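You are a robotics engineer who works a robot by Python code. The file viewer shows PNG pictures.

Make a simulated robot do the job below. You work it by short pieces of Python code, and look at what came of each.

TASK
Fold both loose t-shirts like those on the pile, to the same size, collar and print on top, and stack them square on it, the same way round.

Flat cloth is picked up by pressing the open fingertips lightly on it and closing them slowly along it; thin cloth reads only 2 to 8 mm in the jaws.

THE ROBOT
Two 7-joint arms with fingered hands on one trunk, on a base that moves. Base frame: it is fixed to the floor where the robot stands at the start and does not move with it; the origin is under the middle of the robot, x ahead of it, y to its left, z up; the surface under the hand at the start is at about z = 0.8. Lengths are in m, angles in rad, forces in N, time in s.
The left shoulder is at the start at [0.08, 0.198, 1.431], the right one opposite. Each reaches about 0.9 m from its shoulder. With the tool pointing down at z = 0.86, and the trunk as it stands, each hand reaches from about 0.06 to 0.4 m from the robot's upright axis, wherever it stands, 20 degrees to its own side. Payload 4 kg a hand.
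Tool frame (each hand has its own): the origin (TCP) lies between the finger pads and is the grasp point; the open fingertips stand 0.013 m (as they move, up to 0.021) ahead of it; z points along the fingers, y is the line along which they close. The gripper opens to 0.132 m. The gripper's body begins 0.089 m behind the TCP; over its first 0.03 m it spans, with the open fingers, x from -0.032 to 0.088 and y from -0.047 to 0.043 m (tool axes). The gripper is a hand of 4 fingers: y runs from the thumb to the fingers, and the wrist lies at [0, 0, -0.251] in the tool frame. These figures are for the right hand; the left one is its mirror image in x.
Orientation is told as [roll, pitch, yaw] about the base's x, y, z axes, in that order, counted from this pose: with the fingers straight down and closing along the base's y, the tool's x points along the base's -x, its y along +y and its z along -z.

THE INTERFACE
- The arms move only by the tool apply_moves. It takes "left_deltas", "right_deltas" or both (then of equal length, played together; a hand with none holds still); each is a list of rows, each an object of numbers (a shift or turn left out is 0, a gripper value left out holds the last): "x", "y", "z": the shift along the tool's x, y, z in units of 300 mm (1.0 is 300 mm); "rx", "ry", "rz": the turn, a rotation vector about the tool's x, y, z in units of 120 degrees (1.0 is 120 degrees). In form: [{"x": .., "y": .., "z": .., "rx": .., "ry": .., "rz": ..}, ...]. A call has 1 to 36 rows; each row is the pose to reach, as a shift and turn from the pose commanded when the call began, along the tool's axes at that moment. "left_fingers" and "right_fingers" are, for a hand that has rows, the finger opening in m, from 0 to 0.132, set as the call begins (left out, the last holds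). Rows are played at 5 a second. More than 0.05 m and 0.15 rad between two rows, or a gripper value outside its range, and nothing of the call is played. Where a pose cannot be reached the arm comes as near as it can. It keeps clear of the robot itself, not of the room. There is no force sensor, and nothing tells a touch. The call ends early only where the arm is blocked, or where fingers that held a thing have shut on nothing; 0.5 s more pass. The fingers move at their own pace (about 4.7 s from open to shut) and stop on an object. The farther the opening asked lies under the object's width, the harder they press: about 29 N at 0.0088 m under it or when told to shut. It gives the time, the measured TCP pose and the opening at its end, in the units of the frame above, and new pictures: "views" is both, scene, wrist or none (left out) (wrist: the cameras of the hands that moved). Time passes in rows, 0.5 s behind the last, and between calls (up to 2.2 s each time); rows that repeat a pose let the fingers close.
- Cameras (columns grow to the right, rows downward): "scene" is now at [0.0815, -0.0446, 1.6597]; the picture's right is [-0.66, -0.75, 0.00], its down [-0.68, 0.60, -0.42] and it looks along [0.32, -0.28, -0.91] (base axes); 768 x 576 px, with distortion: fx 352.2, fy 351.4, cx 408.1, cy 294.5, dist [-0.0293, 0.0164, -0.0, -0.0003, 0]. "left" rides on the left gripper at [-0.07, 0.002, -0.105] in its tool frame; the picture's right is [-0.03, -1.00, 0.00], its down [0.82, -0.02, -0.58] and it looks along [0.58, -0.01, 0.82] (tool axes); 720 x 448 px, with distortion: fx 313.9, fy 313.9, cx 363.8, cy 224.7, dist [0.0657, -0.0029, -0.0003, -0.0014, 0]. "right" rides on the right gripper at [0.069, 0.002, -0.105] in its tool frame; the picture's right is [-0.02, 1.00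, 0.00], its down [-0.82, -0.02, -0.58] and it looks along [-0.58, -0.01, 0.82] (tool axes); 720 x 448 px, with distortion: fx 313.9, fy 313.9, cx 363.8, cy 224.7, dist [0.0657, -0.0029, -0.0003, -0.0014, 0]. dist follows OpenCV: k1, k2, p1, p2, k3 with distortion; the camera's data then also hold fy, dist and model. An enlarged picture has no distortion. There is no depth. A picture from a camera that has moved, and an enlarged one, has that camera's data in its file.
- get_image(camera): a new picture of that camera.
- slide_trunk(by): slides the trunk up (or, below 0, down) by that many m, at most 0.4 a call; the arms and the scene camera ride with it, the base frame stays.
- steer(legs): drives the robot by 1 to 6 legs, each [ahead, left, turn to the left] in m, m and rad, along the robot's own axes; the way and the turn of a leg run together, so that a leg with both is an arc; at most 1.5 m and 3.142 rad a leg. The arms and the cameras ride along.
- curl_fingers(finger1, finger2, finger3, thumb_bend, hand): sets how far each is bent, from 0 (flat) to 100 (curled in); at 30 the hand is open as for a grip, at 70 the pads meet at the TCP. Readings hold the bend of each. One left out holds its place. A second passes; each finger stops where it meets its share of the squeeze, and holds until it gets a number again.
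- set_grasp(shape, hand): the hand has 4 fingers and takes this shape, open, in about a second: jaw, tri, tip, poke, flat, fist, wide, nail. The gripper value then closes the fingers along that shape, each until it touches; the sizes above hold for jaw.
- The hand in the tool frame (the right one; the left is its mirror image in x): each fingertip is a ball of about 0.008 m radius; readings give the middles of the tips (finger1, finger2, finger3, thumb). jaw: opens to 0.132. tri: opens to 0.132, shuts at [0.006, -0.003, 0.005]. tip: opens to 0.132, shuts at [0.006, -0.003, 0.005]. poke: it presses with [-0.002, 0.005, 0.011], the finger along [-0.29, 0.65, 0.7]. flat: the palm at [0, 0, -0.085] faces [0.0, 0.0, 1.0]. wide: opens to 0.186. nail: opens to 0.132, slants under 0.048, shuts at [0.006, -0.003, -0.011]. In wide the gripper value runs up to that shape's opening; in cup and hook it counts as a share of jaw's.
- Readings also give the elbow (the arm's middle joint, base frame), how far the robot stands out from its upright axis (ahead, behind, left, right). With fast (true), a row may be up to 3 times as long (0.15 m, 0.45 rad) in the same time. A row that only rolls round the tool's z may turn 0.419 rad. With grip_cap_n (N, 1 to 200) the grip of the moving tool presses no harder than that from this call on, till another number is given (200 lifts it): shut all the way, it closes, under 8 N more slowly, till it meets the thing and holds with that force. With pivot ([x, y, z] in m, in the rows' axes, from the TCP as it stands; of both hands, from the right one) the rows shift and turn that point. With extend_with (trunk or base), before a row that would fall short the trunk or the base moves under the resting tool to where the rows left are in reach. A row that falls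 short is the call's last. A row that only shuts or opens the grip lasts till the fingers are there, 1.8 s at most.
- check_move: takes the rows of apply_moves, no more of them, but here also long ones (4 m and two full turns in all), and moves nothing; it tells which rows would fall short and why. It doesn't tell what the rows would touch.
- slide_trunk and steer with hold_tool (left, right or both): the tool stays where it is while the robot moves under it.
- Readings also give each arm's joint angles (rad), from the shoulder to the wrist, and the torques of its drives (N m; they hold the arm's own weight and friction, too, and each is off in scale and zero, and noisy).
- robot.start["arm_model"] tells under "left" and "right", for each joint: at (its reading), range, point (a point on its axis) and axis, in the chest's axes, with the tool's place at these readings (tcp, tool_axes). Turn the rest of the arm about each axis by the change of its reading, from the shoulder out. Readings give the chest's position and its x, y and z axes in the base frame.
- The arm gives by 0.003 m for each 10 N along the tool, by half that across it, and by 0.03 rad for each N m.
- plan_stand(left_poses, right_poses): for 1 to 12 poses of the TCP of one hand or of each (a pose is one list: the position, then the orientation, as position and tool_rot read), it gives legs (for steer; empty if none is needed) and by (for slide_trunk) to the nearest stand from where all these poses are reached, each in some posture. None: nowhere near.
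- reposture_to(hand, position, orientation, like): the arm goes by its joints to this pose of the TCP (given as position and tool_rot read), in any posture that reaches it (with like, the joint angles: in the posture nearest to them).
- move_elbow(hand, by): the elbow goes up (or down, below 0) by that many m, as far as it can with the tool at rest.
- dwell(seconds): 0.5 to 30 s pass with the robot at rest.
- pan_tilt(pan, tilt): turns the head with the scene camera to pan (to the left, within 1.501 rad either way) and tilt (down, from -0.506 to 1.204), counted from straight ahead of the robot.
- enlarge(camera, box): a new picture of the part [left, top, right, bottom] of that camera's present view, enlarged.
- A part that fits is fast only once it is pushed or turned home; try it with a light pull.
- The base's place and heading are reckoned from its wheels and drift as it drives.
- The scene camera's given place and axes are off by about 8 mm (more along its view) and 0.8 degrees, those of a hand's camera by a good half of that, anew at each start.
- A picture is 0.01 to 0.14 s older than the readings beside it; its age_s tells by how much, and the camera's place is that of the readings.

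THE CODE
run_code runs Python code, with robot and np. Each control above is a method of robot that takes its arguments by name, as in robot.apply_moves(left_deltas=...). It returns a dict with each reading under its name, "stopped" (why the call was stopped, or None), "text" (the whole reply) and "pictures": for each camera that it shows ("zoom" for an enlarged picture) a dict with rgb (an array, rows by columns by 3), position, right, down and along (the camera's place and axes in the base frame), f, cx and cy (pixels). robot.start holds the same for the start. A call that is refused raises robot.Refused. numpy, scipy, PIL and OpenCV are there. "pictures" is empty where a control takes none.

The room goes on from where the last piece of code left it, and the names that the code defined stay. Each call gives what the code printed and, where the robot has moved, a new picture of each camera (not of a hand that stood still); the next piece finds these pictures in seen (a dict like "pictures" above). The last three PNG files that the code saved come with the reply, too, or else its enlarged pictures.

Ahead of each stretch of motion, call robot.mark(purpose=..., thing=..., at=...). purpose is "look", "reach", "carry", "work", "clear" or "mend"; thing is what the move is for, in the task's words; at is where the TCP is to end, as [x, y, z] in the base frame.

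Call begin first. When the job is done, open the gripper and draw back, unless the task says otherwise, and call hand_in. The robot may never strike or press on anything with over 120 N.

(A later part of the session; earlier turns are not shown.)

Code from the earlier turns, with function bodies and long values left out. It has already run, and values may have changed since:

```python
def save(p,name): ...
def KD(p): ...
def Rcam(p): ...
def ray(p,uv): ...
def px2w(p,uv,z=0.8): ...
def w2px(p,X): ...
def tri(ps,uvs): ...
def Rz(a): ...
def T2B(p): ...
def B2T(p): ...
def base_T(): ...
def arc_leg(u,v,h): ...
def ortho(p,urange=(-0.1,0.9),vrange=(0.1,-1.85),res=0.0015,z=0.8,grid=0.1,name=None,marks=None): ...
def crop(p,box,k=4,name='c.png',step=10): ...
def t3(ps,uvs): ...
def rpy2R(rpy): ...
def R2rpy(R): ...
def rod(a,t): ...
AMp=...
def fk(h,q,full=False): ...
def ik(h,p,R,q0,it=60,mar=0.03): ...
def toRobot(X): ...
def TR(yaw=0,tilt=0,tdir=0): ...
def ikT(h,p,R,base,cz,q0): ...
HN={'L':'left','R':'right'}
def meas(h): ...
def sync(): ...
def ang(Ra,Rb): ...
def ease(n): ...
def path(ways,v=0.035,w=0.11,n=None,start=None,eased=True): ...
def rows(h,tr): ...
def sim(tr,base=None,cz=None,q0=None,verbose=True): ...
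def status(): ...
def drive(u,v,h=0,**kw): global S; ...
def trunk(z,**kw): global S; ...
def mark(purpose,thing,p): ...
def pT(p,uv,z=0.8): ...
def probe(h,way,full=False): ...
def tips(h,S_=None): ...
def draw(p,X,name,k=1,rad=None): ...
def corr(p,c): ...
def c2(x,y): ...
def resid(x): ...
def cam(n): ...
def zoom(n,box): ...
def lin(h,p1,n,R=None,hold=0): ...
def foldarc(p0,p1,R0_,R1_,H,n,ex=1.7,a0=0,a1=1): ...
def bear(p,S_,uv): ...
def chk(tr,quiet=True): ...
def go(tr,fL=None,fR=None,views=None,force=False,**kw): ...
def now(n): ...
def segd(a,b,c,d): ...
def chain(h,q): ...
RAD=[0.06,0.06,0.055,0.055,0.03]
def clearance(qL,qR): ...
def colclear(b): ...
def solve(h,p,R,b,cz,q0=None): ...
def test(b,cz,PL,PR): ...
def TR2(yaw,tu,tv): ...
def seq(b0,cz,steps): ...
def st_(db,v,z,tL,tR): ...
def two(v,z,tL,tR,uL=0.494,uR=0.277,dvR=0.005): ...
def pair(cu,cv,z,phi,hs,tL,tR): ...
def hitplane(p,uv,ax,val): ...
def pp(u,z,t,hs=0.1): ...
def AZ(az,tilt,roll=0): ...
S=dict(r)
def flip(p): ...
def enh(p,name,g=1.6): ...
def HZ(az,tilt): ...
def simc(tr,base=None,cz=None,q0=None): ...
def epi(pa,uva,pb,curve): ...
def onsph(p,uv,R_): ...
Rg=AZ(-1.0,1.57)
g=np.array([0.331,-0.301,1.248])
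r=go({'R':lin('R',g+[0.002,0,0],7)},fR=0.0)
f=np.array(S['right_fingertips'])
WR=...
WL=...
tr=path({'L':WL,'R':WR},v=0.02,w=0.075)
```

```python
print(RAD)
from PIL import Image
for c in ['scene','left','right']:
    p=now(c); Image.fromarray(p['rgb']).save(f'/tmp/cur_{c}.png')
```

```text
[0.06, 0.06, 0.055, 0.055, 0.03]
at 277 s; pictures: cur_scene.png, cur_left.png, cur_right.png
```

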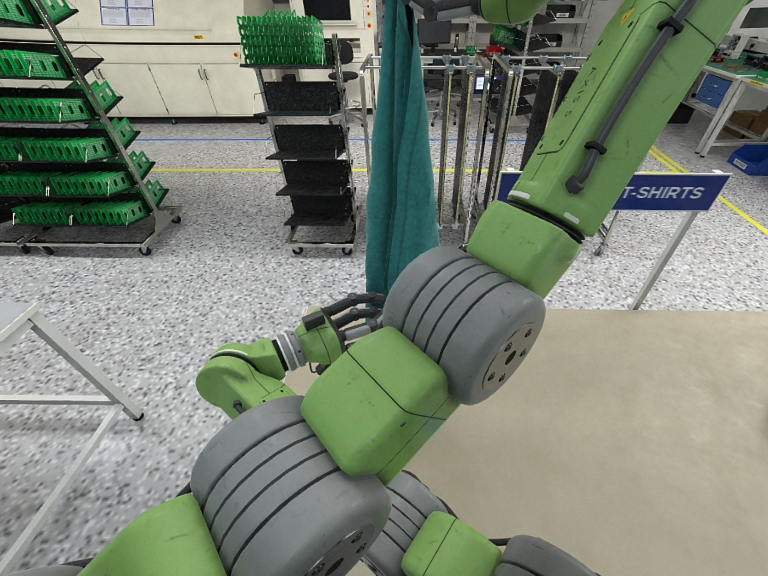

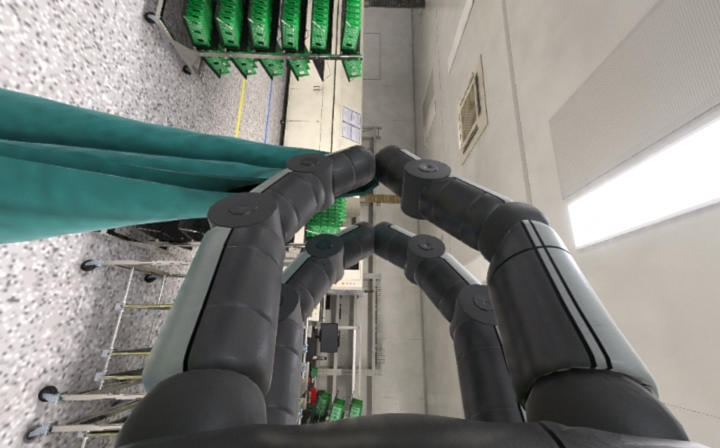

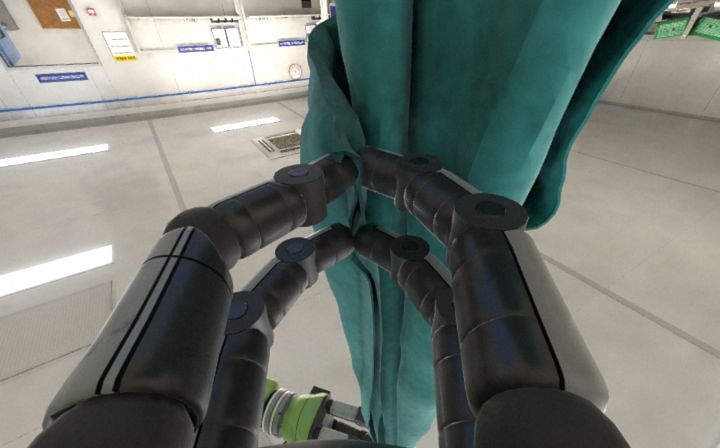

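```python
def simrows(tr,base=None,cz=None,q0=None,every=1,pr=True):
    base=base_T() if base is None else base; cz=S['chest position'][2] if cz is None else cz
    q={h:np.array(q0[h] if q0 else S[HN[h]+'_joint angles']) for h in 'LR'};out=[]
    for i in range(len(tr['L'])):
        E={}
        for h in 'LR':
            q[h],E[h]=ikT(HN[h],*tr[h][i],base,cz,q[h])
        c=clearance(q['L'],q['R']); d=np.linalg.norm(tr['L'][i][0]-tr['R'][i][0])
        eL=chain('L',q['L']); eR=chain('R',q['R'])
        out.append((c,d,E['L'],E['R']))
        if pr and i%every==0: print(i,'clr %.3f sep %.3f e %.3f %.3f'%(c,d,E['L'],E['R']),'elL',(eL[2]+[base[0],base[1],cz]).round(2),'elR',(eR[2]+[base[0],base[1],cz]).round(2),'L',tr['L'][i][0].round(2),'R',tr['R'][i][0].round(2),q['L'].round(1),q['R'].round(1))
    return np.array(out),q
qL=np.array(S['left_joint angles']);qR=np.array(S['right_joint angles'])
print(clearance(qL,qR)); b=base_T()
print([ (x+[b[0],b[1],1.419]).round(2) for x in chain('L',qL)]);print([ (x+[b[0],b[1],1.419]).round(2) for x in chain('R',qR)])
WR=[([0.315,-0.325,1.255],AZ(-0.85,1.57)),([0.325,-0.42,1.29],AZ(-0.6,1.55,-0.3)),([0.36,-0.525,1.42],AZ(-0.3,1.42,-0.95)),([0.41,-0.57,1.57],HZ(0,1.25))]
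WL=[([0.43,-0.29,1.68],HZ(0.7,1.55)),([0.45,-0.22,1.665],HZ(0.45,1.52)),([0.435,-0.165,1.63],HZ(0.3,1.45)),([0.41,-0.14,1.57],HZ(0.25,1.3))]
tr=path({'L':WL,'R':WR},v=0.03,w=0.1)
o,q=simrows(tr)
for h in ['left','right']:
    print([ (j['range']) for j in robot.start['arm_model'][h]['joints']] if 'joints' in robot.start['arm_model'][h] else robot.start['arm_model'][h])
```

```text
0.09434227392794725
[array([-0.13, -0.14,  1.42]), array([-0.02, -0.27,  1.42]), array([ 0.09, -0.39,  1.48]), array([ 0.24, -0.54,  1.7 ]), array([ 0.35, -0.4 ,  1.69]), array([ 0.39, -0.34,  1.69])]
[array([-0.13, -0.54,  1.42]), array([-0.07, -0.46,  1.29]), array([ 0.02, -0.33,  1.21]), array([ 0.19, -0.08,  1.25]), array([ 0.29, -0.24,  1.25]), array([ 0.33, -0.29,  1.25])]
0 clr 0.095 sep 0.447 e 0.000 0.000 elL [ 0.1  -0.38  1.46] elR [ 0.01 -0.34  1.2 ] L [ 0.41 -0.33  1.69] R [ 0.33 -0.3   1.25] [-0.8  1.5  0.2  0.9  0.8  2.  -0.1] [-1.   0.6  0.3  1.   0.5  2.4  1.9]
1 clr 0.084 sep 0.445 e 0.000 0.000 elL [ 0.11 -0.37  1.44] elR [-0.   -0.35  1.18] L [ 0.42 -0.32  1.68] R [ 0.32 -0.31  1.25] [-0.7  1.4  0.2  1.   1.   1.9 -0.1] [-1.   0.5  0.3  1.1  0.6  2.4  1.9]
2 clr 0.070 sep 0.443 e 0.000 0.000 elL [ 0.12 -0.36  1.42] elR [-0.01 -0.37  1.17] L [ 0.43 -0.3   1.68] R [ 0.32 -0.32  1.25] [-0.7  1.3  0.3  1.1  1.1  1.9 -0.2] [-1.   0.4  0.4  1.2  0.6  2.3  1.9]
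3 clr 0.055 sep 0.440 e 0.000 0.000 elL [ 0.13 -0.34  1.41] elR [-0.02 -0.39  1.16] L [ 0.43 -0.28  1.68] R [ 0.32 -0.33  1.26] [-0.7  1.3  0.3  1.2  1.2  1.8 -0.2] [-1.   0.3  0.4  1.3  0.7  2.2  1.9]
4 clr 0.034 sep 0.439 e 0.000 0.000 elL [ 0.13 -0.33  1.4 ] elR [-0.03 -0.41  1.14] L [ 0.44 -0.26  1.67] R [ 0.32 -0.36  1.26] [-0.6  1.2  0.4  1.3  1.4  1.8 -0.3] [-0.9  0.2  0.4  1.5  0.8  2.   1.8]
5 clr 0.003 sep 0.441 e 0.000 0.000 elL [ 0.14 -0.31  1.39] elR [-0.05 -0.43  1.13] L [ 0.45 -0.24  1.67] R [ 0.32 -0.39  1.27] [-0.5  1.2  0.4  1.3  1.5  1.8 -0.4] [-0.9  0.1  0.5  1.6  1.   1.9  1.7]
6 clr -0.033 sep 0.443 e 0.000 0.000 elL [ 0.15 -0.29  1.38] elR [-0.06 -0.46  1.13] L [ 0.45 -0.22  1.67] R [ 0.32 -0.41  1.29] [-0.5  1.1  0.5  1.4  1.6  1.8 -0.4] [-0.8 -0.   0.6  1.7  1.1  1.8  1.6]
7 clr -0.043 sep 0.442 e 0.000 0.000 elL [ 0.15 -0.28  1.38] elR [-0.06 -0.47  1.12] L [ 0.45 -0.21  1.66] R [ 0.33 -0.44  1.3 ] [-0.4  1.1  0.5  1.4  1.7  1.9 -0.5] [-0.8 -0.1  0.6  1.8  1.2  1.7  1.5]
8 clr -0.032 sep 0.439 e 0.000 0.000 elL [ 0.16 -0.27  1.37] elR [-0.06 -0.48  1.13] L [ 0.45 -0.2   1.66] R [ 0.33 -0.46  1.32] [-0.4  1.1  0.5  1.5  1.7  1.9 -0.5] [-0.7 -0.1  0.7  1.9  1.4  1.6  1.3]
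9 clr -0.004 sep 0.436 e 0.000 0.000 elL [ 0.16 -0.26  1.37] elR [-0.06 -0.49  1.13] L [ 0.45 -0.19  1.65] R [ 0.34 -0.47  1.34] [-0.4  1.   0.5  1.5  1.7  1.9 -0.6] [-0.6 -0.2  0.7  1.9  1.5  1.6  1.1]
10 clr 0.032 sep 0.432 e 0.000 0.000 elL [ 0.16 -0.25  1.37] elR [-0.05 -0.49  1.14] L [ 0.44 -0.18  1.65] R [ 0.34 -0.49  1.36] [-0.3  1.   0.6  1.5  1.8  2.  -0.6] [-0.5 -0.2  0.8  1.9  1.7  1.6  0.9]
11 clr 0.070 sep 0.428 e 0.000 0.000 elL [ 0.16 -0.24  1.36] elR [-0.03 -0.49  1.15] L [ 0.44 -0.17  1.64] R [ 0.35 -0.51  1.39] [-0.3  1.   0.6  1.5  1.8  2.  -0.7] [-0.5 -0.2  0.9  1.9  1.8  1.6  0.6]
12 clr 0.101 sep 0.425 e 0.000 0.000 elL [ 0.16 -0.23  1.36] elR [-0.02 -0.49  1.17] L [ 0.44 -0.17  1.63] R [ 0.36 -0.52  1.41] [-0.3  1.   0.6  1.6  1.8  2.1 -0.7] [-0.4 -0.2  1.   1.9  1.9  1.7  0.4]
13 clr 0.128 sep 0.422 e 0.000 0.000 elL [ 0.16 -0.22  1.35] elR [ 0.   -0.5   1.19] L [ 0.43 -0.16  1.63] R [ 0.36 -0.53  1.43] [-0.3  0.9  0.6  1.6  1.9  2.1 -0.7] [-0.3 -0.1  1.1  1.8  2.   1.8  0.2]
14 clr 0.153 sep 0.421 e 0.000 0.000 elL [ 0.16 -0.22  1.35] elR [ 0.02 -0.51  1.21] L [ 0.43 -0.16  1.62] R [ 0.37 -0.54  1.45] [-0.2  0.9  0.6  1.6  1.8  2.2 -0.8] [-0.2 -0.1  1.2  1.8  2.1  1.8  0. ]
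15 clr 0.177 sep 0.421 e 0.000 0.000 elL [ 0.16 -0.21  1.35] elR [ 0.03 -0.52  1.23] L [ 0.43 -0.15  1.61] R [ 0.38 -0.55  1.47] [-0.2  0.9  0.7  1.6  1.8  2.2 -0.8] [-0.1 -0.   1.3  1.7  2.2  1.9 -0.1]
16 clr 0.198 sep 0.421 e 0.000 0.000 elL [ 0.16 -0.21  1.35] elR [ 0.05 -0.53  1.25] L [ 0.42 -0.15  1.6 ] R [ 0.38 -0.55  1.49] [-0.2  0.9  0.7  1.6  1.8  2.2 -0.8] [-0.1  0.1  1.3  1.6  2.3  1.9 -0.3]
17 clr 0.216 sep 0.423 e 0.000 0.000 elL [ 0.16 -0.2   1.34] elR [ 0.06 -0.53  1.28] L [ 0.42 -0.15  1.6 ] R [ 0.39 -0.56  1.51] [-0.2  0.9  0.7  1.6  1.8  2.3 -0.8] [-0.   0.1  1.4  1.5  2.4  2.  -0.4]
18 clr 0.231 sep 0.425 e 0.000 0.000 elL [ 0.16 -0.2   1.34] elR [ 0.07 -0.54  1.3 ] L [ 0.42 -0.14  1.59] R [ 0.4  -0.56  1.53] [-0.2  0.8  0.7  1.6  1.8  2.3 -0.9] [ 0.   0.2  1.4  1.4  2.4  2.1 -0.5]
19 clr 0.241 sep 0.427 e 0.000 0.000 elL [ 0.15 -0.2   1.34] elR [ 0.08 -0.55  1.32] L [ 0.41 -0.14  1.58] R [ 0.4  -0.57  1.54] [-0.2  0.8  0.7  1.6  1.8  2.4 -0.9] [ 0.   0.3  1.4  1.3  2.4  2.1 -0.6]
20 clr 0.247 sep 0.428 e 0.000 0.000 elL [ 0.15 -0.19  1.33] elR [ 0.08 -0.56  1.34] L [ 0.41 -0.14  1.58] R [ 0.41 -0.57  1.56] [-0.2  0.8  0.7  1.6  1.8  2.4 -0.9] [ 0.1  0.4  1.4  1.2  2.5  2.1 -0.7]
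21 clr 0.252 sep 0.430 e 0.000 0.000 elL [ 0.15 -0.19  1.33] elR [ 0.09 -0.56  1.35] L [ 0.41 -0.14  1.57] R [ 0.41 -0.57  1.57] [-0.2  0.8  0.8  1.6  1.8  2.4 -0.9] [ 0.1  0.4  1.4  1.1  2.5  2.1 -0.8]
{'at': [-0.64822, 0.04416, 0.87825, 0.96796, 2.21866, 2.42042, -1.84499], 'range': [[-1.8675, 1.8675], [-1.15192, 2.16421], [-0.45379, 1.65806], [0.03491, 2.56563], [-2.86234, 2.86234], [-2.86234, 2.86234], [-3.00197, 3.00197]], 'point': [[0.0776, 0.1992, 0.1001], [0.0778, 0.1991, 0.0], [0.0839, 0.1945, -0.1677], [0.2081, 0.1004, -0.2401], [0.291, 0.0376, -0.2435], [0.448, -0.0812, -0.1779], [0.4481, -0.0814, -0.2479]], 'axis': [[-0.0016, 0.0011, 1.0], [-0.6037, -0.7972, -0.0001], [-0.6037, -0.7972, -0.0001], [-0.6037, -0.7972, -0.0001], [-0.7564, 0.5728, -0.3159], [-0.2367, 0.8348, 0.4971], [-0.0014, 0.0033, 1.0]], 'slides': [False, False, False, False, False, False, False], 'tcp': [0.4483, -0.082, -0.4293], 'tool_axes': [[-1.0, -0.0019, -0.0013], [-0.0019, 1.0, -0.0032], [0.0014, -0.0033, -1.0]]}
{'at': [0.63617, -0.71436, 1.4666, 1.24267, 2.03278, 2.65273, -0.17471], 'range': [[-1.8675, 1.8675], [-1.15192, 2.16421], [-0.45379, 1.65806], [0.03491, 2.56563], [-2.86234, 2.86234], [-2.86234, 2.86234], [-3.00197, 3.00197]], 'point': [[0.0776, -0.1958, 0.1005], [0.0778, -0.1959, 0.0005], [-0.0105, -0.1307, -0.1266], [0.1031, -0.2146, -0.2243], [0.1866, -0.2763, -0.2168], [0.3386, -0.3885, -0.131], [0.3386, -0.3886, -0.201]], 'axis': [[0.0016, -0.0011, -1.0], [-0.5941, -0.8044, 0.0], [-0.5941, -0.8044, 0.0], [-0.5941, -0.8044, 0.0], [0.7324, -0.541, 0.4134], [0.8534, -0.1505, -0.499], [0.0011, -0.0014, -1.0]], 'slides': [False, False, False, False, False, False, False], 'tcp': [0.3388, -0.3889, -0.3823], 'tool_axes': [[-1.0, -0.0008, -0.0011], [-0.0008, 1.0, -0.0014], [0.0011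, -0.0014, -1.0]]}
at 277 s; pictures: none, as the robot has not moved
```

```python
WR=[([0.325,-0.33,1.255],AZ(-0.8,1.57)),([0.335,-0.43,1.265],AZ(-0.45,1.57,-0.15)),([0.35,-0.52,1.32],AZ(-0.2,1.52,-0.5)),([0.38,-0.565,1.44],AZ(-0.1,1.4,-1.05)),([0.41,-0.57,1.57],HZ(0,1.25))]
WL=[([0.405,-0.335,1.69],HZ(0.88,1.55)),([0.42,-0.305,1.685],HZ(0.78,1.55)),([0.44,-0.245,1.665],HZ(0.55,1.52)),([0.435,-0.175,1.625],HZ(0.35,1.43)),([0.41,-0.14,1.57],HZ(0.25,1.3))]
tr=path({'L':WL,'R':WR},v=0.03,w=0.1)
o,q=simrows(tr)
chk(tr,False)
```

```text
0 clr 0.109 sep 0.447 e 0.000 0.000 elL [ 0.1  -0.38  1.48] elR [ 0.01 -0.35  1.19] L [ 0.4  -0.35  1.69] R [ 0.33 -0.31  1.25] [-0.8  1.6  0.1  0.8  0.8  2.1 -0. ] [-1.   0.6  0.3  1.   0.6  2.4  1.9]
1 clr 0.109 sep 0.444 e 0.000 0.000 elL [ 0.1  -0.38  1.47] elR [-0.01 -0.36  1.17] L [ 0.4  -0.34  1.69] R [ 0.33 -0.32  1.25] [-0.8  1.6  0.1  0.8  0.8  2.  -0. ] [-1.   0.4  0.3  1.2  0.7  2.3  1.9]
2 clr 0.104 sep 0.442 e 0.000 0.000 elL [ 0.1  -0.38  1.47] elR [-0.02 -0.38  1.16] L [ 0.41 -0.33  1.69] R [ 0.33 -0.33  1.26] [-0.8  1.5  0.2  0.8  0.8  2.  -0.1] [-1.   0.3  0.4  1.3  0.8  2.1  2. ]
3 clr 0.093 sep 0.441 e 0.000 0.000 elL [ 0.1  -0.38  1.46] elR [-0.04 -0.41  1.14] L [ 0.41 -0.33  1.69] R [ 0.33 -0.35  1.26] [-0.8  1.5  0.2  0.9  0.9  2.  -0.1] [-0.9  0.2  0.4  1.4  0.9  2.   1.9]
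4 clr 0.078 sep 0.441 e 0.000 0.000 elL [ 0.11 -0.37  1.45] elR [-0.05 -0.44  1.13] L [ 0.41 -0.32  1.69] R [ 0.33 -0.38  1.26] [-0.8  1.5  0.2  0.9  0.9  2.  -0.1] [-0.9  0.1  0.5  1.6  1.   1.8  1.9]
5 clr 0.057 sep 0.443 e 0.000 0.000 elL [ 0.11 -0.37  1.44] elR [-0.07 -0.47  1.11] L [ 0.42 -0.31  1.69] R [ 0.33 -0.41  1.26] [-0.7  1.4  0.2  1.   1.   1.9 -0.1] [-0.8 -0.1  0.5  1.8  1.2  1.6  1.9]
6 clr 0.038 sep 0.447 e 0.000 0.000 elL [ 0.12 -0.36  1.43] elR [-0.09 -0.5   1.11] L [ 0.42 -0.3   1.68] R [ 0.34 -0.44  1.27] [-0.7  1.4  0.3  1.   1.   1.9 -0.1] [-0.7 -0.2  0.5  1.9  1.4  1.5  1.8]
7 clr 0.024 sep 0.449 e 0.000 0.000 elL [ 0.12 -0.35  1.42] elR [-0.1  -0.52  1.11] L [ 0.43 -0.29  1.68] R [ 0.34 -0.46  1.28] [-0.7  1.3  0.3  1.1  1.2  1.9 -0.2] [-0.6 -0.3  0.6  2.   1.6  1.3  1.7]
8 clr 0.020 sep 0.450 e 0.000 0.000 elL [ 0.13 -0.34  1.41] elR [-0.11 -0.53  1.11] L [ 0.43 -0.27  1.67] R [ 0.34 -0.49  1.29] [-0.6  1.2  0.4  1.2  1.3  1.8 -0.3] [-0.5 -0.4  0.6  2.1  1.9  1.2  1.5]
9 clr 0.036 sep 0.451 e 0.000 0.000 elL [ 0.14 -0.32  1.39] elR [-0.11 -0.53  1.12] L [ 0.44 -0.25  1.67] R [ 0.35 -0.51  1.31] [-0.6  1.2  0.4  1.3  1.4  1.8 -0.3] [-0.4 -0.4  0.7  2.1  2.1  1.2  1.2]
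10 clr 0.062 sep 0.449 e 0.000 0.000 elL [ 0.14 -0.31  1.38] elR [-0.1  -0.53  1.13] L [ 0.44 -0.24  1.66] R [ 0.35 -0.53  1.33] [-0.5  1.1  0.4  1.4  1.5  1.9 -0.4] [-0.2 -0.4  0.8  2.1  2.3  1.2  1. ]
11 clr 0.091 sep 0.446 e 0.000 0.000 elL [ 0.15 -0.29  1.38] elR [-0.08 -0.53  1.14] L [ 0.44 -0.22  1.65] R [ 0.36 -0.54  1.35] [-0.5  1.1  0.5  1.4  1.5  1.9 -0.5] [-0.2 -0.4  0.9  2.   2.4  1.3  0.7]
12 clr 0.125 sep 0.443 e 0.000 0.000 elL [ 0.15 -0.28  1.37] elR [-0.05 -0.53  1.16] L [ 0.44 -0.2   1.65] R [ 0.37 -0.55  1.38] [-0.4  1.   0.5  1.5  1.6  2.  -0.6] [-0.1 -0.3  1.   2.   2.5  1.4  0.5]
13 clr 0.153 sep 0.440 e 0.000 0.000 elL [ 0.15 -0.26  1.36] elR [-0.03 -0.54  1.18] L [ 0.44 -0.19  1.64] R [ 0.37 -0.56  1.41] [-0.4  1.   0.6  1.5  1.7  2.  -0.6] [-0.  -0.3  1.1  1.9  2.5  1.5  0.3]
14 clr 0.176 sep 0.437 e 0.000 0.000 elL [ 0.16 -0.25  1.36] elR [-0.01 -0.54  1.2 ] L [ 0.44 -0.18  1.63] R [ 0.38 -0.56  1.43] [-0.3  1.   0.6  1.6  1.7  2.1 -0.7] [-0.  -0.2  1.2  1.8  2.5  1.7  0.1]
15 clr 0.194 sep 0.432 e 0.000 0.000 elL [ 0.16 -0.24  1.35] elR [ 0.01 -0.54  1.22] L [ 0.43 -0.17  1.62] R [ 0.38 -0.57  1.46] [-0.3  0.9  0.6  1.6  1.8  2.1 -0.7] [ 0.  -0.1  1.3  1.6  2.5  1.7 -0.1]
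16 clr 0.210 sep 0.428 e 0.000 0.000 elL [ 0.16 -0.23  1.35] elR [ 0.03 -0.55  1.25] L [ 0.43 -0.16  1.61] R [ 0.39 -0.57  1.48] [-0.3  0.9  0.6  1.6  1.8  2.2 -0.8] [ 0.  -0.1  1.4  1.5  2.6  1.8 -0.2]
17 clr 0.225 sep 0.427 e 0.000 0.000 elL [ 0.16 -0.22  1.35] elR [ 0.04 -0.55  1.27] L [ 0.43 -0.15  1.6 ] R [ 0.39 -0.57  1.5 ] [-0.2  0.9  0.7  1.6  1.8  2.2 -0.8] [ 0.1  0.   1.5  1.4  2.6  1.9 -0.3]
18 clr 0.237 sep 0.426 e 0.000 0.000 elL [ 0.16 -0.21  1.34] elR [ 0.05 -0.55  1.3 ] L [ 0.42 -0.15  1.59] R [ 0.4  -0.57  1.52] [-0.2  0.9  0.7  1.6  1.8  2.3 -0.8] [ 0.1  0.1  1.5  1.3  2.6  2.  -0.5]
19 clr 0.245 sep 0.427 e 0.000 0.000 elL [ 0.16 -0.2   1.34] elR [ 0.06 -0.56  1.32] L [ 0.42 -0.14  1.58] R [ 0.4  -0.57  1.54] [-0.2  0.8  0.7  1.6  1.8  2.3 -0.9] [ 0.1  0.2  1.5  1.2  2.5  2.  -0.6]
20 clr 0.249 sep 0.428 e 0.000 0.000 elL [ 0.15 -0.2   1.33] elR [ 0.07 -0.56  1.34] L [ 0.41 -0.14  1.58] R [ 0.41 -0.57  1.56] [-0.2  0.8  0.7  1.6  1.8  2.4 -0.9] [ 0.1  0.3  1.6  1.1  2.5  2.  -0.6]
21 clr 0.254 sep 0.430 e 0.000 0.000 elL [ 0.15 -0.19  1.33] elR [ 0.07 -0.56  1.36] L [ 0.41 -0.14  1.57] R [ 0.41 -0.57  1.57] [-0.2  0.8  0.7  1.7  1.8  2.4 -0.9] [ 0.1  0.4  1.6  1.   2.5  2.1 -0.7]
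every row is in reach
at 277 s; pictures: scene
```

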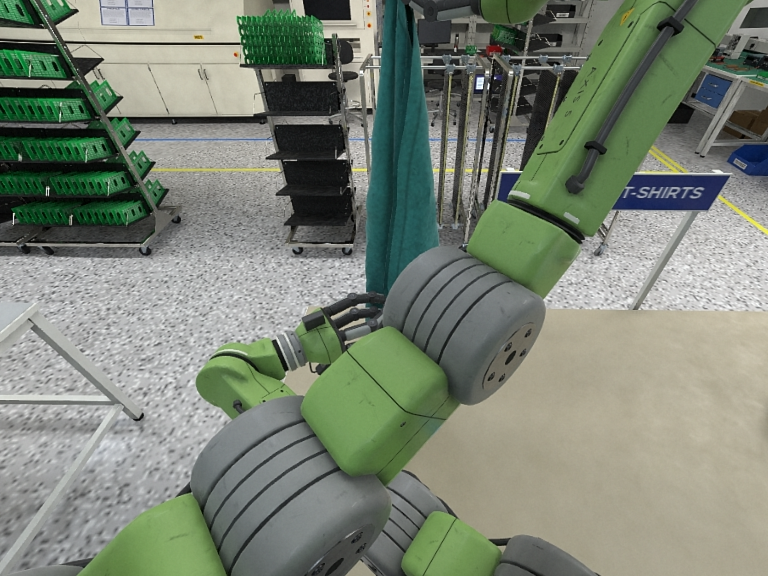

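```python
WR=[([0.328,-0.33,1.258],AZ(-0.8,1.57)),([0.342,-0.43,1.27],AZ(-0.48,1.57,-0.15)),([0.355,-0.525,1.315],AZ(-0.25,1.52,-0.5)),([0.38,-0.565,1.44],AZ(-0.1,1.4,-1.05)),([0.41,-0.57,1.57],HZ(0,1.25))]
WL=[([0.398,-0.345,1.69],HZ(0.92,1.55)),([0.405,-0.33,1.688],HZ(0.88,1.55)),([0.425,-0.285,1.675],HZ(0.72,1.54)),([0.435,-0.19,1.632],HZ(0.42,1.45)),([0.41,-0.14,1.57],HZ(0.25,1.3))]
tr=path({'L':WL,'R':WR},v=0.028,w=0.095)
o,q=simrows(tr,every=2); print(o[:,0].min(),o[:,1].max(),len(o))
chk(tr,False)
```

```text
0 clr 0.111 sep 0.446 e 0.000 0.000 elL [ 0.09 -0.38  1.48] elR [ 0.01 -0.35  1.19] L [ 0.4  -0.35  1.69] R [ 0.33 -0.31  1.25] [-0.8  1.6  0.1  0.7  0.7  2.1 -0. ] [-1.   0.6  0.3  1.   0.6  2.4  1.9]
2 clr 0.114 sep 0.438 e 0.000 0.000 elL [ 0.1  -0.38  1.48] elR [-0.02 -0.38  1.16] L [ 0.4  -0.35  1.69] R [ 0.33 -0.33  1.26] [-0.8  1.6  0.1  0.8  0.7  2.1 -0. ] [-0.9  0.4  0.4  1.3  0.7  2.2  1.9]
4 clr 0.097 sep 0.433 e 0.000 0.000 elL [ 0.1  -0.38  1.47] elR [-0.04 -0.43  1.13] L [ 0.4  -0.34  1.69] R [ 0.33 -0.37  1.26] [-0.8  1.5  0.1  0.8  0.8  2.1 -0.1] [-0.9  0.1  0.5  1.6  1.   1.9  1.9]
6 clr 0.064 sep 0.435 e 0.000 0.000 elL [ 0.1  -0.38  1.46] elR [-0.08 -0.49  1.11] L [ 0.41 -0.33  1.69] R [ 0.34 -0.43  1.27] [-0.8  1.5  0.2  0.9  0.8  2.  -0.1] [-0.7 -0.1  0.5  1.8  1.4  1.5  1.8]
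8 clr 0.030 sep 0.437 e 0.000 0.000 elL [ 0.11 -0.37  1.44] elR [-0.1  -0.52  1.11] L [ 0.42 -0.31  1.68] R [ 0.35 -0.49  1.29] [-0.7  1.4  0.3  1.   1.   1.9 -0.1] [-0.5 -0.3  0.6  2.   1.8  1.3  1.5]
10 clr 0.025 sep 0.437 e 0.000 0.000 elL [ 0.12 -0.35  1.41] elR [-0.1  -0.53  1.12] L [ 0.43 -0.28  1.67] R [ 0.36 -0.53  1.32] [-0.7  1.3  0.3  1.2  1.2  1.9 -0.2] [-0.3 -0.4  0.8  2.1  2.2  1.2  1.1]
12 clr 0.069 sep 0.431 e 0.000 0.000 elL [ 0.14 -0.32  1.39] elR [-0.06 -0.53  1.15] L [ 0.43 -0.24  1.66] R [ 0.37 -0.55  1.37] [-0.6  1.1  0.4  1.3  1.4  1.9 -0.4] [-0.1 -0.4  1.   2.   2.4  1.4  0.6]
14 clr 0.131 sep 0.427 e 0.000 0.000 elL [ 0.15 -0.28  1.37] elR [-0.02 -0.54  1.18] L [ 0.43 -0.2   1.64] R [ 0.38 -0.56  1.42] [-0.5  1.   0.5  1.5  1.6  2.  -0.6] [-0.  -0.2  1.2  1.8  2.5  1.6  0.2]
16 clr 0.177 sep 0.422 e 0.000 0.000 elL [ 0.16 -0.25  1.36] elR [ 0.02 -0.54  1.23] L [ 0.43 -0.18  1.62] R [ 0.39 -0.57  1.46] [-0.4  1.   0.6  1.6  1.7  2.1 -0.7] [ 0.  -0.1  1.3  1.6  2.5  1.8 -0.1]
18 clr 0.214 sep 0.421 e 0.000 0.000 elL [ 0.16 -0.23  1.35] elR [ 0.05 -0.55  1.28] L [ 0.43 -0.16  1.6 ] R [ 0.39 -0.57  1.51] [-0.3  0.9  0.6  1.6  1.7  2.2 -0.8] [ 0.1  0.1  1.5  1.4  2.5  1.9 -0.4]
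20 clr 0.240 sep 0.425 e 0.000 0.000 elL [ 0.16 -0.21  1.34] elR [ 0.06 -0.56  1.32] L [ 0.42 -0.15  1.58] R [ 0.4  -0.57  1.54] [-0.2  0.8  0.7  1.6  1.8  2.3 -0.9] [ 0.1  0.2  1.5  1.2  2.5  2.  -0.6]
22 clr 0.254 sep 0.430 e 0.000 0.000 elL [ 0.15 -0.19  1.33] elR [ 0.07 -0.56  1.36] L [ 0.41 -0.14  1.57] R [ 0.41 -0.57  1.57] [-0.2  0.8  0.7  1.7  1.8  2.4 -0.9] [ 0.1  0.4  1.5  1.   2.5  2.1 -0.7]
0.021364368123842313 0.44588637643321044 23
every row is in reach
at 277 s; pictures: scene
```

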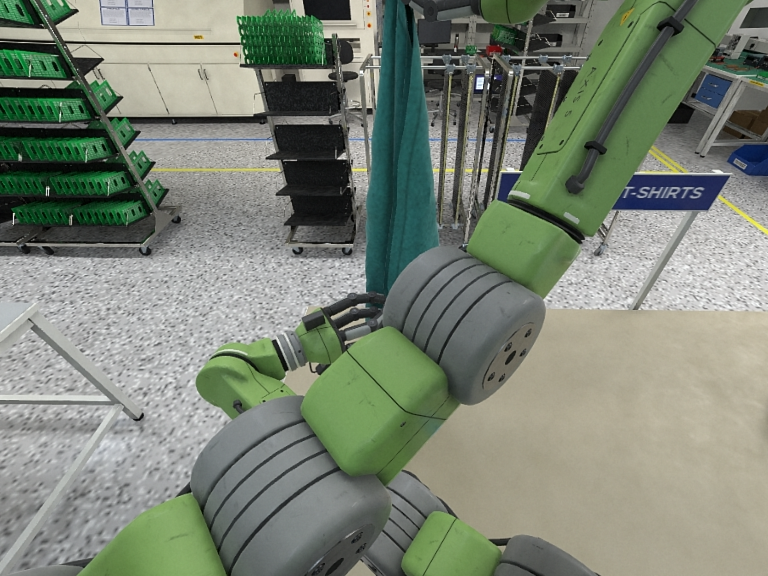

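```python
WR=[([0.328,-0.33,1.258],AZ(-0.8,1.6)),([0.342,-0.43,1.27],AZ(-0.5,1.68,-0.15)),([0.355,-0.535,1.315],AZ(-0.25,1.66,-0.5)),([0.38,-0.575,1.44],AZ(-0.1,1.45,-1.05)),([0.41,-0.57,1.57],HZ(0,1.25))]
WL=[([0.398,-0.345,1.69],HZ(0.92,1.55)),([0.403,-0.335,1.69],HZ(0.9,1.55)),([0.42,-0.295,1.68],HZ(0.77,1.54)),([0.435,-0.195,1.635],HZ(0.45,1.45)),([0.41,-0.14,1.57],HZ(0.25,1.3))]
tr=path({'L':WL,'R':WR},v=0.028,w=0.095)
o,q=simrows(tr,every=2); print(o[:,0].min(),o[:,1].max(),len(o))
ok=chk(tr,False)
```

```text
0 clr 0.112 sep 0.446 e 0.000 0.000 elL [ 0.09 -0.38  1.48] elR [ 0.01 -0.35  1.19] L [ 0.4  -0.35  1.69] R [ 0.33 -0.31  1.25] [-0.8  1.6  0.1  0.8  0.7  2.1 -0. ] [-1.   0.6  0.3  1.   0.6  2.4  1.9]
2 clr 0.118 sep 0.438 e 0.000 0.000 elL [ 0.1  -0.38  1.48] elR [-0.02 -0.38  1.16] L [ 0.4  -0.35  1.69] R [ 0.33 -0.33  1.26] [-0.8  1.6  0.1  0.8  0.7  2.1 -0. ] [-0.9  0.4  0.4  1.3  0.7  2.1  2. ]
4 clr 0.113 sep 0.433 e 0.000 0.000 elL [ 0.1  -0.38  1.48] elR [-0.05 -0.44  1.13] L [ 0.4  -0.34  1.69] R [ 0.33 -0.37  1.26] [-0.8  1.6  0.1  0.8  0.8  2.1 -0. ] [-0.9  0.1  0.4  1.5  1.   1.8  2. ]
6 clr 0.097 sep 0.435 e 0.000 0.000 elL [ 0.1  -0.38  1.47] elR [-0.08 -0.5   1.11] L [ 0.4  -0.33  1.69] R [ 0.34 -0.44  1.27] [-0.8  1.5  0.2  0.8  0.8  2.  -0.1] [-0.7 -0.2  0.5  1.8  1.3  1.4  2. ]
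8 clr 0.070 sep 0.440 e 0.000 0.000 elL [ 0.11 -0.37  1.45] elR [-0.12 -0.53  1.11] L [ 0.41 -0.32  1.69] R [ 0.35 -0.5   1.29] [-0.8  1.4  0.2  1.   0.9  2.  -0.1] [-0.5 -0.4  0.6  2.   1.7  1.1  1.7]
10 clr 0.056 sep 0.440 e 0.000 0.000 elL [ 0.12 -0.35  1.42] elR [-0.12 -0.54  1.12] L [ 0.42 -0.29  1.68] R [ 0.36 -0.54  1.32] [-0.7  1.3  0.3  1.1  1.1  1.9 -0.2] [-0.2 -0.5  0.8  2.   2.2  0.9  1.2]
12 clr 0.080 sep 0.435 e 0.000 0.000 elL [ 0.13 -0.33  1.39] elR [-0.09 -0.54  1.15] L [ 0.43 -0.25  1.66] R [ 0.37 -0.56  1.37] [-0.6  1.2  0.4  1.3  1.3  1.9 -0.4] [-0.1 -0.5  1.   2.   2.5  1.1  0.7]
14 clr 0.138 sep 0.433 e 0.000 0.000 elL [ 0.15 -0.29  1.37] elR [-0.04 -0.54  1.19] L [ 0.43 -0.21  1.64] R [ 0.38 -0.57  1.42] [-0.5  1.1  0.5  1.5  1.5  2.  -0.5] [ 0.  -0.4  1.3  1.8  2.6  1.4  0.2]
16 clr 0.180 sep 0.427 e 0.000 0.000 elL [ 0.16 -0.26  1.36] elR [ 0.   -0.55  1.23] L [ 0.43 -0.18  1.62] R [ 0.39 -0.57  1.47] [-0.4  1.   0.6  1.5  1.7  2.1 -0.7] [ 0.1 -0.2  1.4  1.6  2.6  1.6 -0.1]
18 clr 0.216 sep 0.425 e 0.000 0.000 elL [ 0.16 -0.23  1.35] elR [ 0.03 -0.55  1.28] L [ 0.43 -0.16  1.6 ] R [ 0.4  -0.57  1.51] [-0.3  0.9  0.6  1.6  1.7  2.2 -0.8] [ 0.1 -0.   1.6  1.3  2.6  1.8 -0.3]
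20 clr 0.243 sep 0.427 e 0.000 0.000 elL [ 0.16 -0.21  1.34] elR [ 0.05 -0.56  1.33] L [ 0.42 -0.15  1.58] R [ 0.4  -0.57  1.54] [-0.2  0.9  0.7  1.6  1.8  2.3 -0.9] [ 0.1  0.2  1.6  1.1  2.6  1.9 -0.5]
22 clr 0.255 sep 0.430 e 0.000 0.000 elL [ 0.15 -0.19  1.33] elR [ 0.06 -0.56  1.36] L [ 0.41 -0.14  1.57] R [ 0.41 -0.57  1.57] [-0.2  0.8  0.7  1.7  1.8  2.4 -0.9] [ 0.1  0.4  1.6  0.9  2.6  2.  -0.7]
0.056060037676949524 0.4459496214702807 23
every row is in reach
at 277 s; pictures: scene
```

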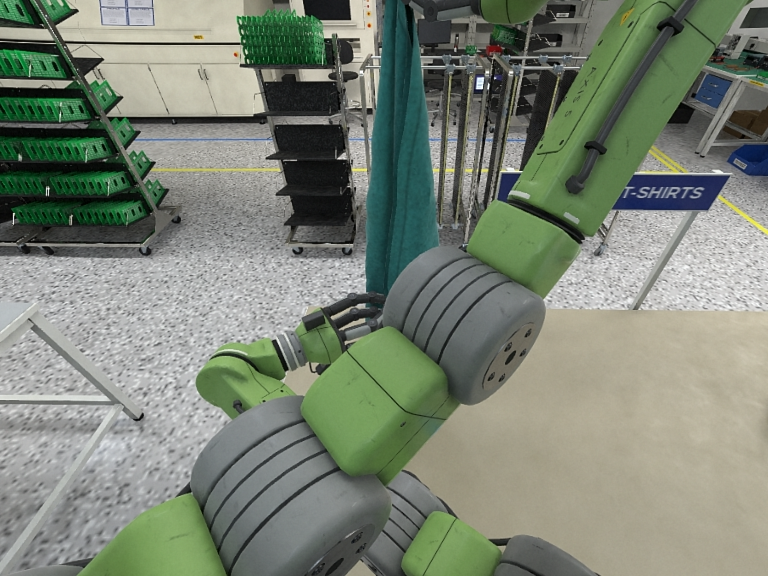

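```python
mark('work','teal t-shirt: spread it by its hem corners',WR[-1][0])
r=go(tr)
status()
```

```text
t 281.5 base [-0.21  -0.344 -0.008] chest 1.4206 stopped None
L [ 0.4103 -0.1403  1.57  ] err [ 0.3 -0.3  0. ] 0.004 w 0.0 tipz [0.006, 0.006, 0.0051, 0.0063] q [-0.168, 0.874, 0.593, 1.768, 1.723, 2.494, -1.018]
R [ 0.4106 -0.5689  1.5699] err [ 0.6  1.1 -0.1] 0.004 w 0.0 tipz [0.0055, 0.0061, 0.0062, 0.0056] q [0.079, 0.426, 1.471, 1.08, 2.475, 2.145, -0.759]
at 282 s; pictures: scene, right, left
```

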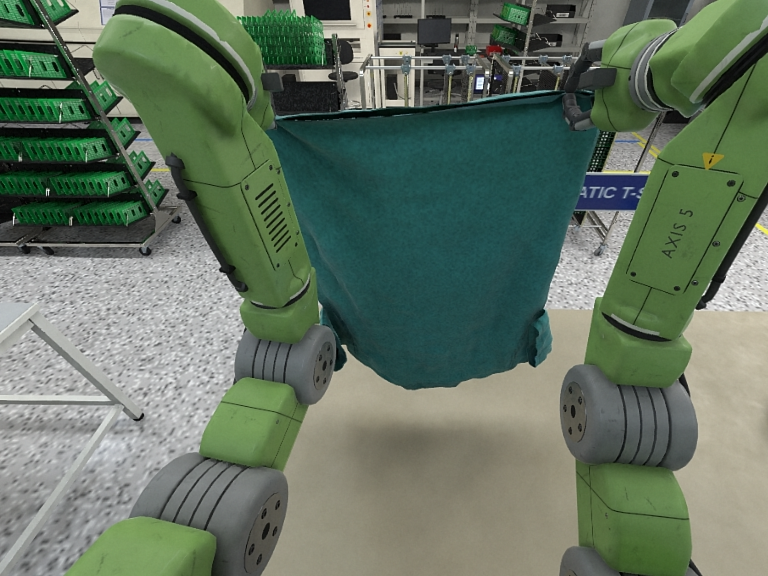

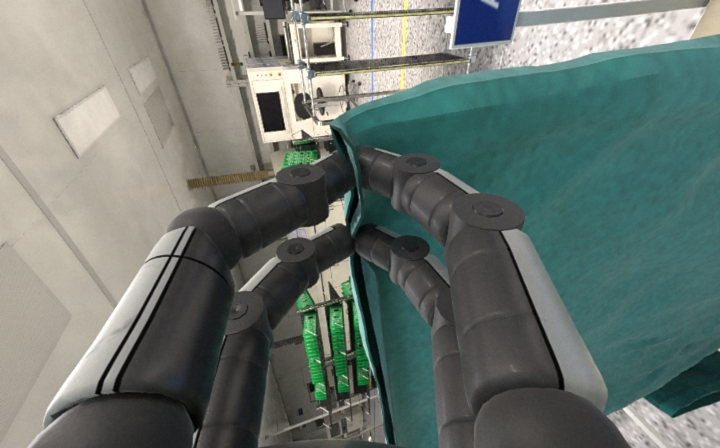

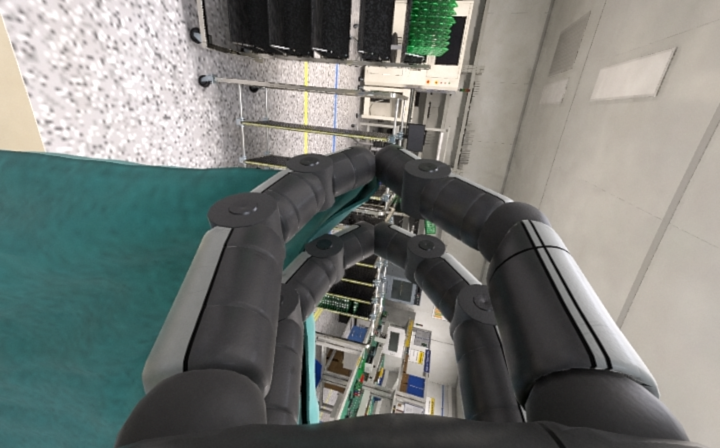

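```python
z1=zoom('scene',[290,230,590,420]); enh(z1,'/tmp/z1.png')
z2=zoom('scene',[230,50,630,200]); enh(z2,'/tmp/z2.png')
ps=now('scene')
def onplane_u(p,uv,u0):
    a=pT(p,uv,0.8); c=B2T(np.array(p['position'])); t=(u0-c[0])/(a[0]-c[0]); return c+t*(a-c)
for uv in [(412,388),(535,366),(543,312),(338,370),(322,312),(592,92),(275,117)]:
    try: print(uv,onplane_u(ps,uv,0.41).round(3))
    except Exception as e: print(e)
```

```text
(412, 388) [[ 0.41  -0.346  1.189]]
(535, 366) [[ 0.41  -0.06   1.189]]
(543, 312) [[ 0.41  -0.036  1.189]]
(338, 370) [[ 0.41  -2.762  1.189]]
(322, 312) [[0.41  2.823 1.189]]
(592, 92) [[0.41  0.08  1.189]]
(275, 117) [[0.41  0.299 1.189]]
at 284 s; pictures: z1.png, z2.png
```

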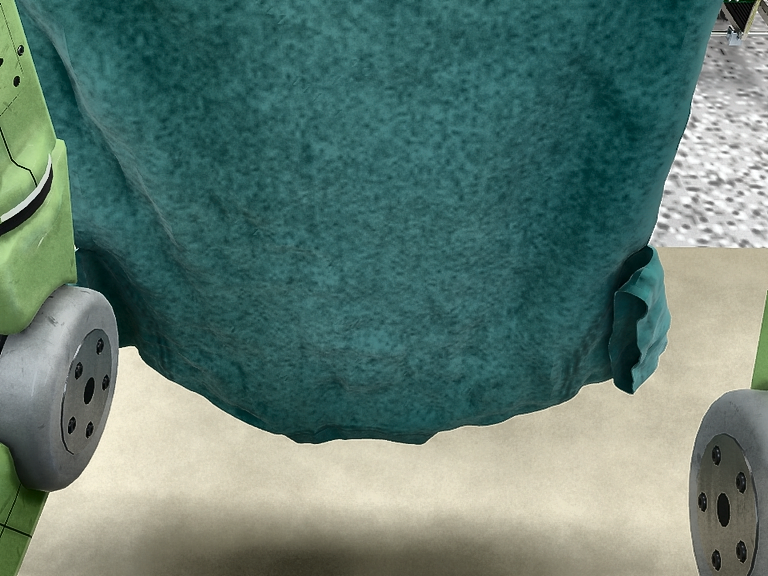

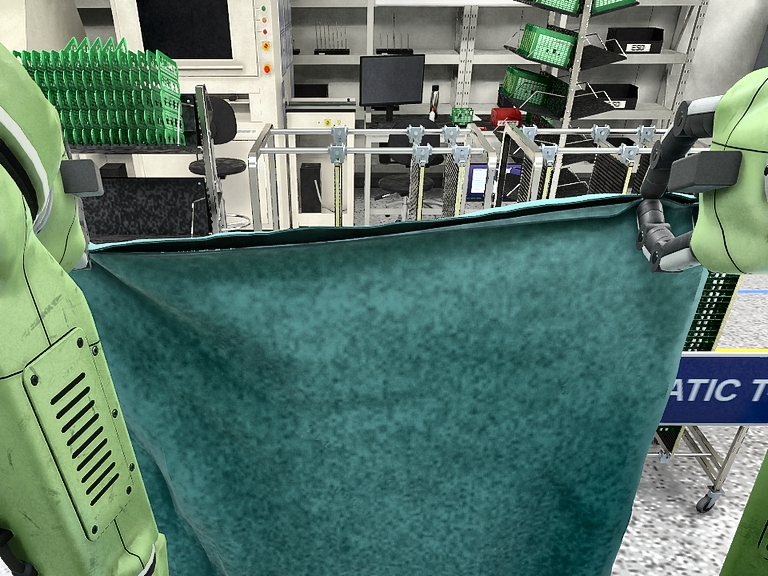

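```python
def onplane_u(p,uv,u0):
    a=np.ravel(pT(p,uv,0.8)); c=np.ravel(B2T(np.array(p['position']))); t=(u0-c[0])/(a[0]-c[0]); return c+t*(a-c)
for uv in [(412,388),(535,366),(543,312),(338,370),(322,312),(592,92),(275,117)]:
    print(uv,onplane_u(ps,uv,0.42).round(3))
print(S['text'])
print(robot.start['text'][:3000])
```

```text
(412, 388) [ 0.42  -0.352  0.87 ]
(535, 366) [ 0.42  -0.651  0.973]
(543, 312) [ 0.42  -0.621  1.162]
(338, 370) [ 0.42  -0.168  0.948]
(322, 312) [ 0.42  -0.163  1.157]
(592, 92) [ 0.42  -0.579  1.568]
(275, 117) [ 0.42  -0.163  1.536]
time: 281.5
left_position: [0.7677, 0.1083, 1.57]
left_tool_rot: [-1.298, 0.003, 1.429]
left_gripper_width: 0.0
left_shape: jaw
left_bend: [70.0, 71.0, 71.0, 70.0]
left_fingertips: [[-0.0176, 0.0067, 0.006], [0.0189, 0.004, 0.006], [0.0181, -0.0049, 0.0051], [-0.0196, -0.0058, 0.0063]]
left_joint angles: [-0.168, 0.874, 0.593, 1.768, 1.723, 2.494, -1.018]
left_joint torques: [0.56, 14.26, 9.11, 1.62, -0.18, -0.74, 0.05]
left_elbow: [0.518, 0.148, 1.332]
right_position: [0.6036, -0.2877, 1.5699]
right_tool_rot: [-1.248, 0.002, 1.175]
right_gripper_width: 0.0
right_shape: jaw
right_bend: [71.0, 70.0, 70.0, 70.0]
right_fingertips: [[0.0176, 0.0062, 0.0055], [-0.0173, 0.0061, 0.0061], [-0.0184, -0.007, 0.0062], [0.017, -0.0045, 0.0056]]
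right_joint angles: [0.079, 0.426, 1.471, 1.08, 2.475, 2.145, -0.759]
right_joint torques: [0.08, 16.45, 7.27, 3.48, -0.19, -1.16, 0.1]
right_elbow: [0.304, -0.154, 1.356]
left joints allow a turn about the tool's z of: [2.443, -4.189]
right joints allow a turn about the tool's z of: [4.189, -2.269]
trunk travel left (down, up): [-0.829, 0.011]
robot x, y, heading: [0.1166, 0.1581, -0.402]
stands out: [0.64, 0.28, 0.28, 0.32]
chest position: [0.1183, 0.1569, 1.4206]
chest axes: [[0.921, -0.3896, -0.003], [0.3896, 0.921, 0.0001], [0.0027, -0.0012, 1.0]]
head pan, tilt: [-0.002, 0.752]
time: 0.0
left_position: [0.4514, -0.0842, 0.9994]
left_tool_rot: [-0.002, 0.002, 0.002]
left_gripper_width: 0.132
left_shape: jaw
left_bend: [30.0, 30.0, 30.0, 30.0]
left_fingertips: [[-0.0175, 0.0739, 0.0058], [0.0184, 0.0739, 0.0051], [0.0182, -0.0735, 0.0049], [-0.0179, -0.0737, 0.0049]]
left_joint angles: [-0.648, 0.044, 0.878, 0.969, 2.218, 2.421, -1.845]
left_joint torques: [0.28, 11.27, 13.69, 9.75, -0.13, -0.04, 0.04]
left_elbow: [0.21, 0.099, 1.19]
right_position: [0.3421, -0.3912, 1.046]
right_tool_rot: [0.0, 0.002, 0.0]
right_gripper_width: 0.132
right_shape: jaw
right_bend: [30.0, 30.0, 30.0, 30.0]
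right_fingertips: [[0.0175, 0.0744, 0.005], [-0.0174, 0.0738, 0.0054], [-0.0178, -0.0743, 0.0046], [0.0177, -0.0733, 0.0044]]
right_joint angles: [0.635, -0.714, 1.466, 1.243, 2.033, 2.653, -0.175]
right_joint torques: [0.05, 6.7, 9.22, 6.27, 0.0, -0.07, 0.15]
right_elbow: [0.105, -0.216, 1.206]
trunk travel left (down, up): [-0.84, 0.0]
robot x, y, heading: [-0.0033, 0.003, 0.005]
stands out: [0.55, 0.28, 0.29, 0.47]
chest position: [0.0022, -0.0016, 1.4304]
chest axes: [[1.0, 0.0, -0.0016], [0.0, 1.0, 0.0011], [0.0016, -0.0011, 1.0]]
head pan, tilt: [-0.717, 1.136]
at 284 s; pictures: none, as the robot has not moved
```

```python
qL=np.array(S['left_joint angles']);qR=np.array(S['right_joint angles'])
def margin(h,q): 
    rg=AMp[HN[h]]['rg']; return np.min(np.minimum(q-rg[:,0],rg[:,1]-q))
def scan(h,p,b,cz,azs,tilts,q0):
    print(h,p,b)
    for t in tilts:
        s=''
        for a in azs:
            q,e=ikT(HN[h],p,HZ(a,t),b,cz,q0)
            if e>1e-3:
                q1=np.array(q0).copy(); pc=(np.array(p)-[b[0],b[1],cz])@Rz(b[2]); sh=AMp[HN[h]]['pt'][1]; q1[0]=np.arctan2(pc[1]-sh[1],pc[0]-sh[0])*(1 if h=='L' else -1)
                q,e=ikT(HN[h],p,HZ(a,t),b,cz,q1)
            s+=' %5s'%('%.2f'%margin(h,q) if e<1e-3 else '--')
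        print('  tilt %.1f'%t,s)
azs=np.arange(-1.6,0.81,0.2); print('az        ',' '.join('%5.1f'%a for a in azs))
for b in [(-0.23,-0.31,-0.8),(-0.21,-0.34,-0.5)]:
    scan('L',[0.60,-0.47,1.52],b,1.42,azs,[0.6,0.8,1.0,1.2,1.4],qL)
    scan('R',[0.175,-0.47,1.52],b,1.42,azs,[0.6,0.8,1.0,1.2,1.4],qR)
```

```text
az          -1.6  -1.4  -1.2  -1.0  -0.8  -0.6  -0.4  -0.2  -0.0   0.2   0.4   0.6   0.8
L [0.6, -0.47, 1.52] (-0.23, -0.31, -0.8)
  tilt 0.6     --    --    --  0.04  0.31  0.41  0.39  0.40  0.36  0.22    --    --    --
  tilt 0.8     --    --    --  0.03  0.21  0.42  0.42  0.43  0.46  0.50  0.43    --    --
  tilt 1.0     --    --    --    --    --  0.25  0.50  0.61  0.62  0.60  0.54  0.41    --
  tilt 1.2     --    --    --    --    --  0.06  0.35  0.61  0.60  0.58  0.53  0.45    --
  tilt 1.4     --    --    --    --    --    --  0.20  0.51  0.55  0.53  0.49  0.43  0.29
R [0.175, -0.47, 1.52] (-0.23, -0.31, -0.8)
  tilt 0.6     --    --    --    --    --    --    --    --    --    --    --    --    --
  tilt 0.8     --    --    --    --  0.03  0.03    --    --    --    --    --    --  0.03
  tilt 1.0     --    --    --  0.15  0.23  0.24  0.21  0.13  0.06  0.05  0.13  0.04    --
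  tilt 1.2     --    --  0.28  0.31  0.29  0.25  0.22  0.19  0.19  0.23  0.03    --    --
  tilt 1.4     --  0.27  0.47  0.36  0.34  0.30  0.28  0.28  0.29  0.12    --    --    --
L [0.6, -0.47, 1.52] (-0.21, -0.34, -0.5)
  tilt 0.6     --    --    --    --    --  0.27  0.30  0.27    --    --    --    --    --
  tilt 0.8     --    --    --    --  0.14  0.35  0.53  0.54  0.51  0.44    --    --    --
  tilt 1.0     --    --    --    --    --  0.21  0.46  0.58  0.56  0.52  0.43    --    --
  tilt 1.2     --    --    --    --    --  0.06  0.34  0.56  0.54  0.51  0.45  0.33    --
  tilt 1.4     --    --    --    --    --    --  0.21  0.51  0.51  0.48  0.43  0.35    --
R [0.175, -0.47, 1.52] (-0.21, -0.34, -0.5)
  tilt 0.6     --    --    --    --    --    --    --    --    --    --    --    --    --
  tilt 0.8     --    --    --    --    --    --    --    --    --    --    --    --    --
  tilt 1.0     --    --    --    --    --    --    --    --    --    --    --    --    --
  tilt 1.2     --    --  0.03  0.17  0.16  0.14  0.12  0.10  0.06  0.07  0.08  0.03    --
  tilt 1.4     --  0.03  0.32  0.25  0.18  0.20  0.18  0.17  0.14  0.15  0.03    --    --
at 284 s; pictures: none, as the robot has not moved
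```

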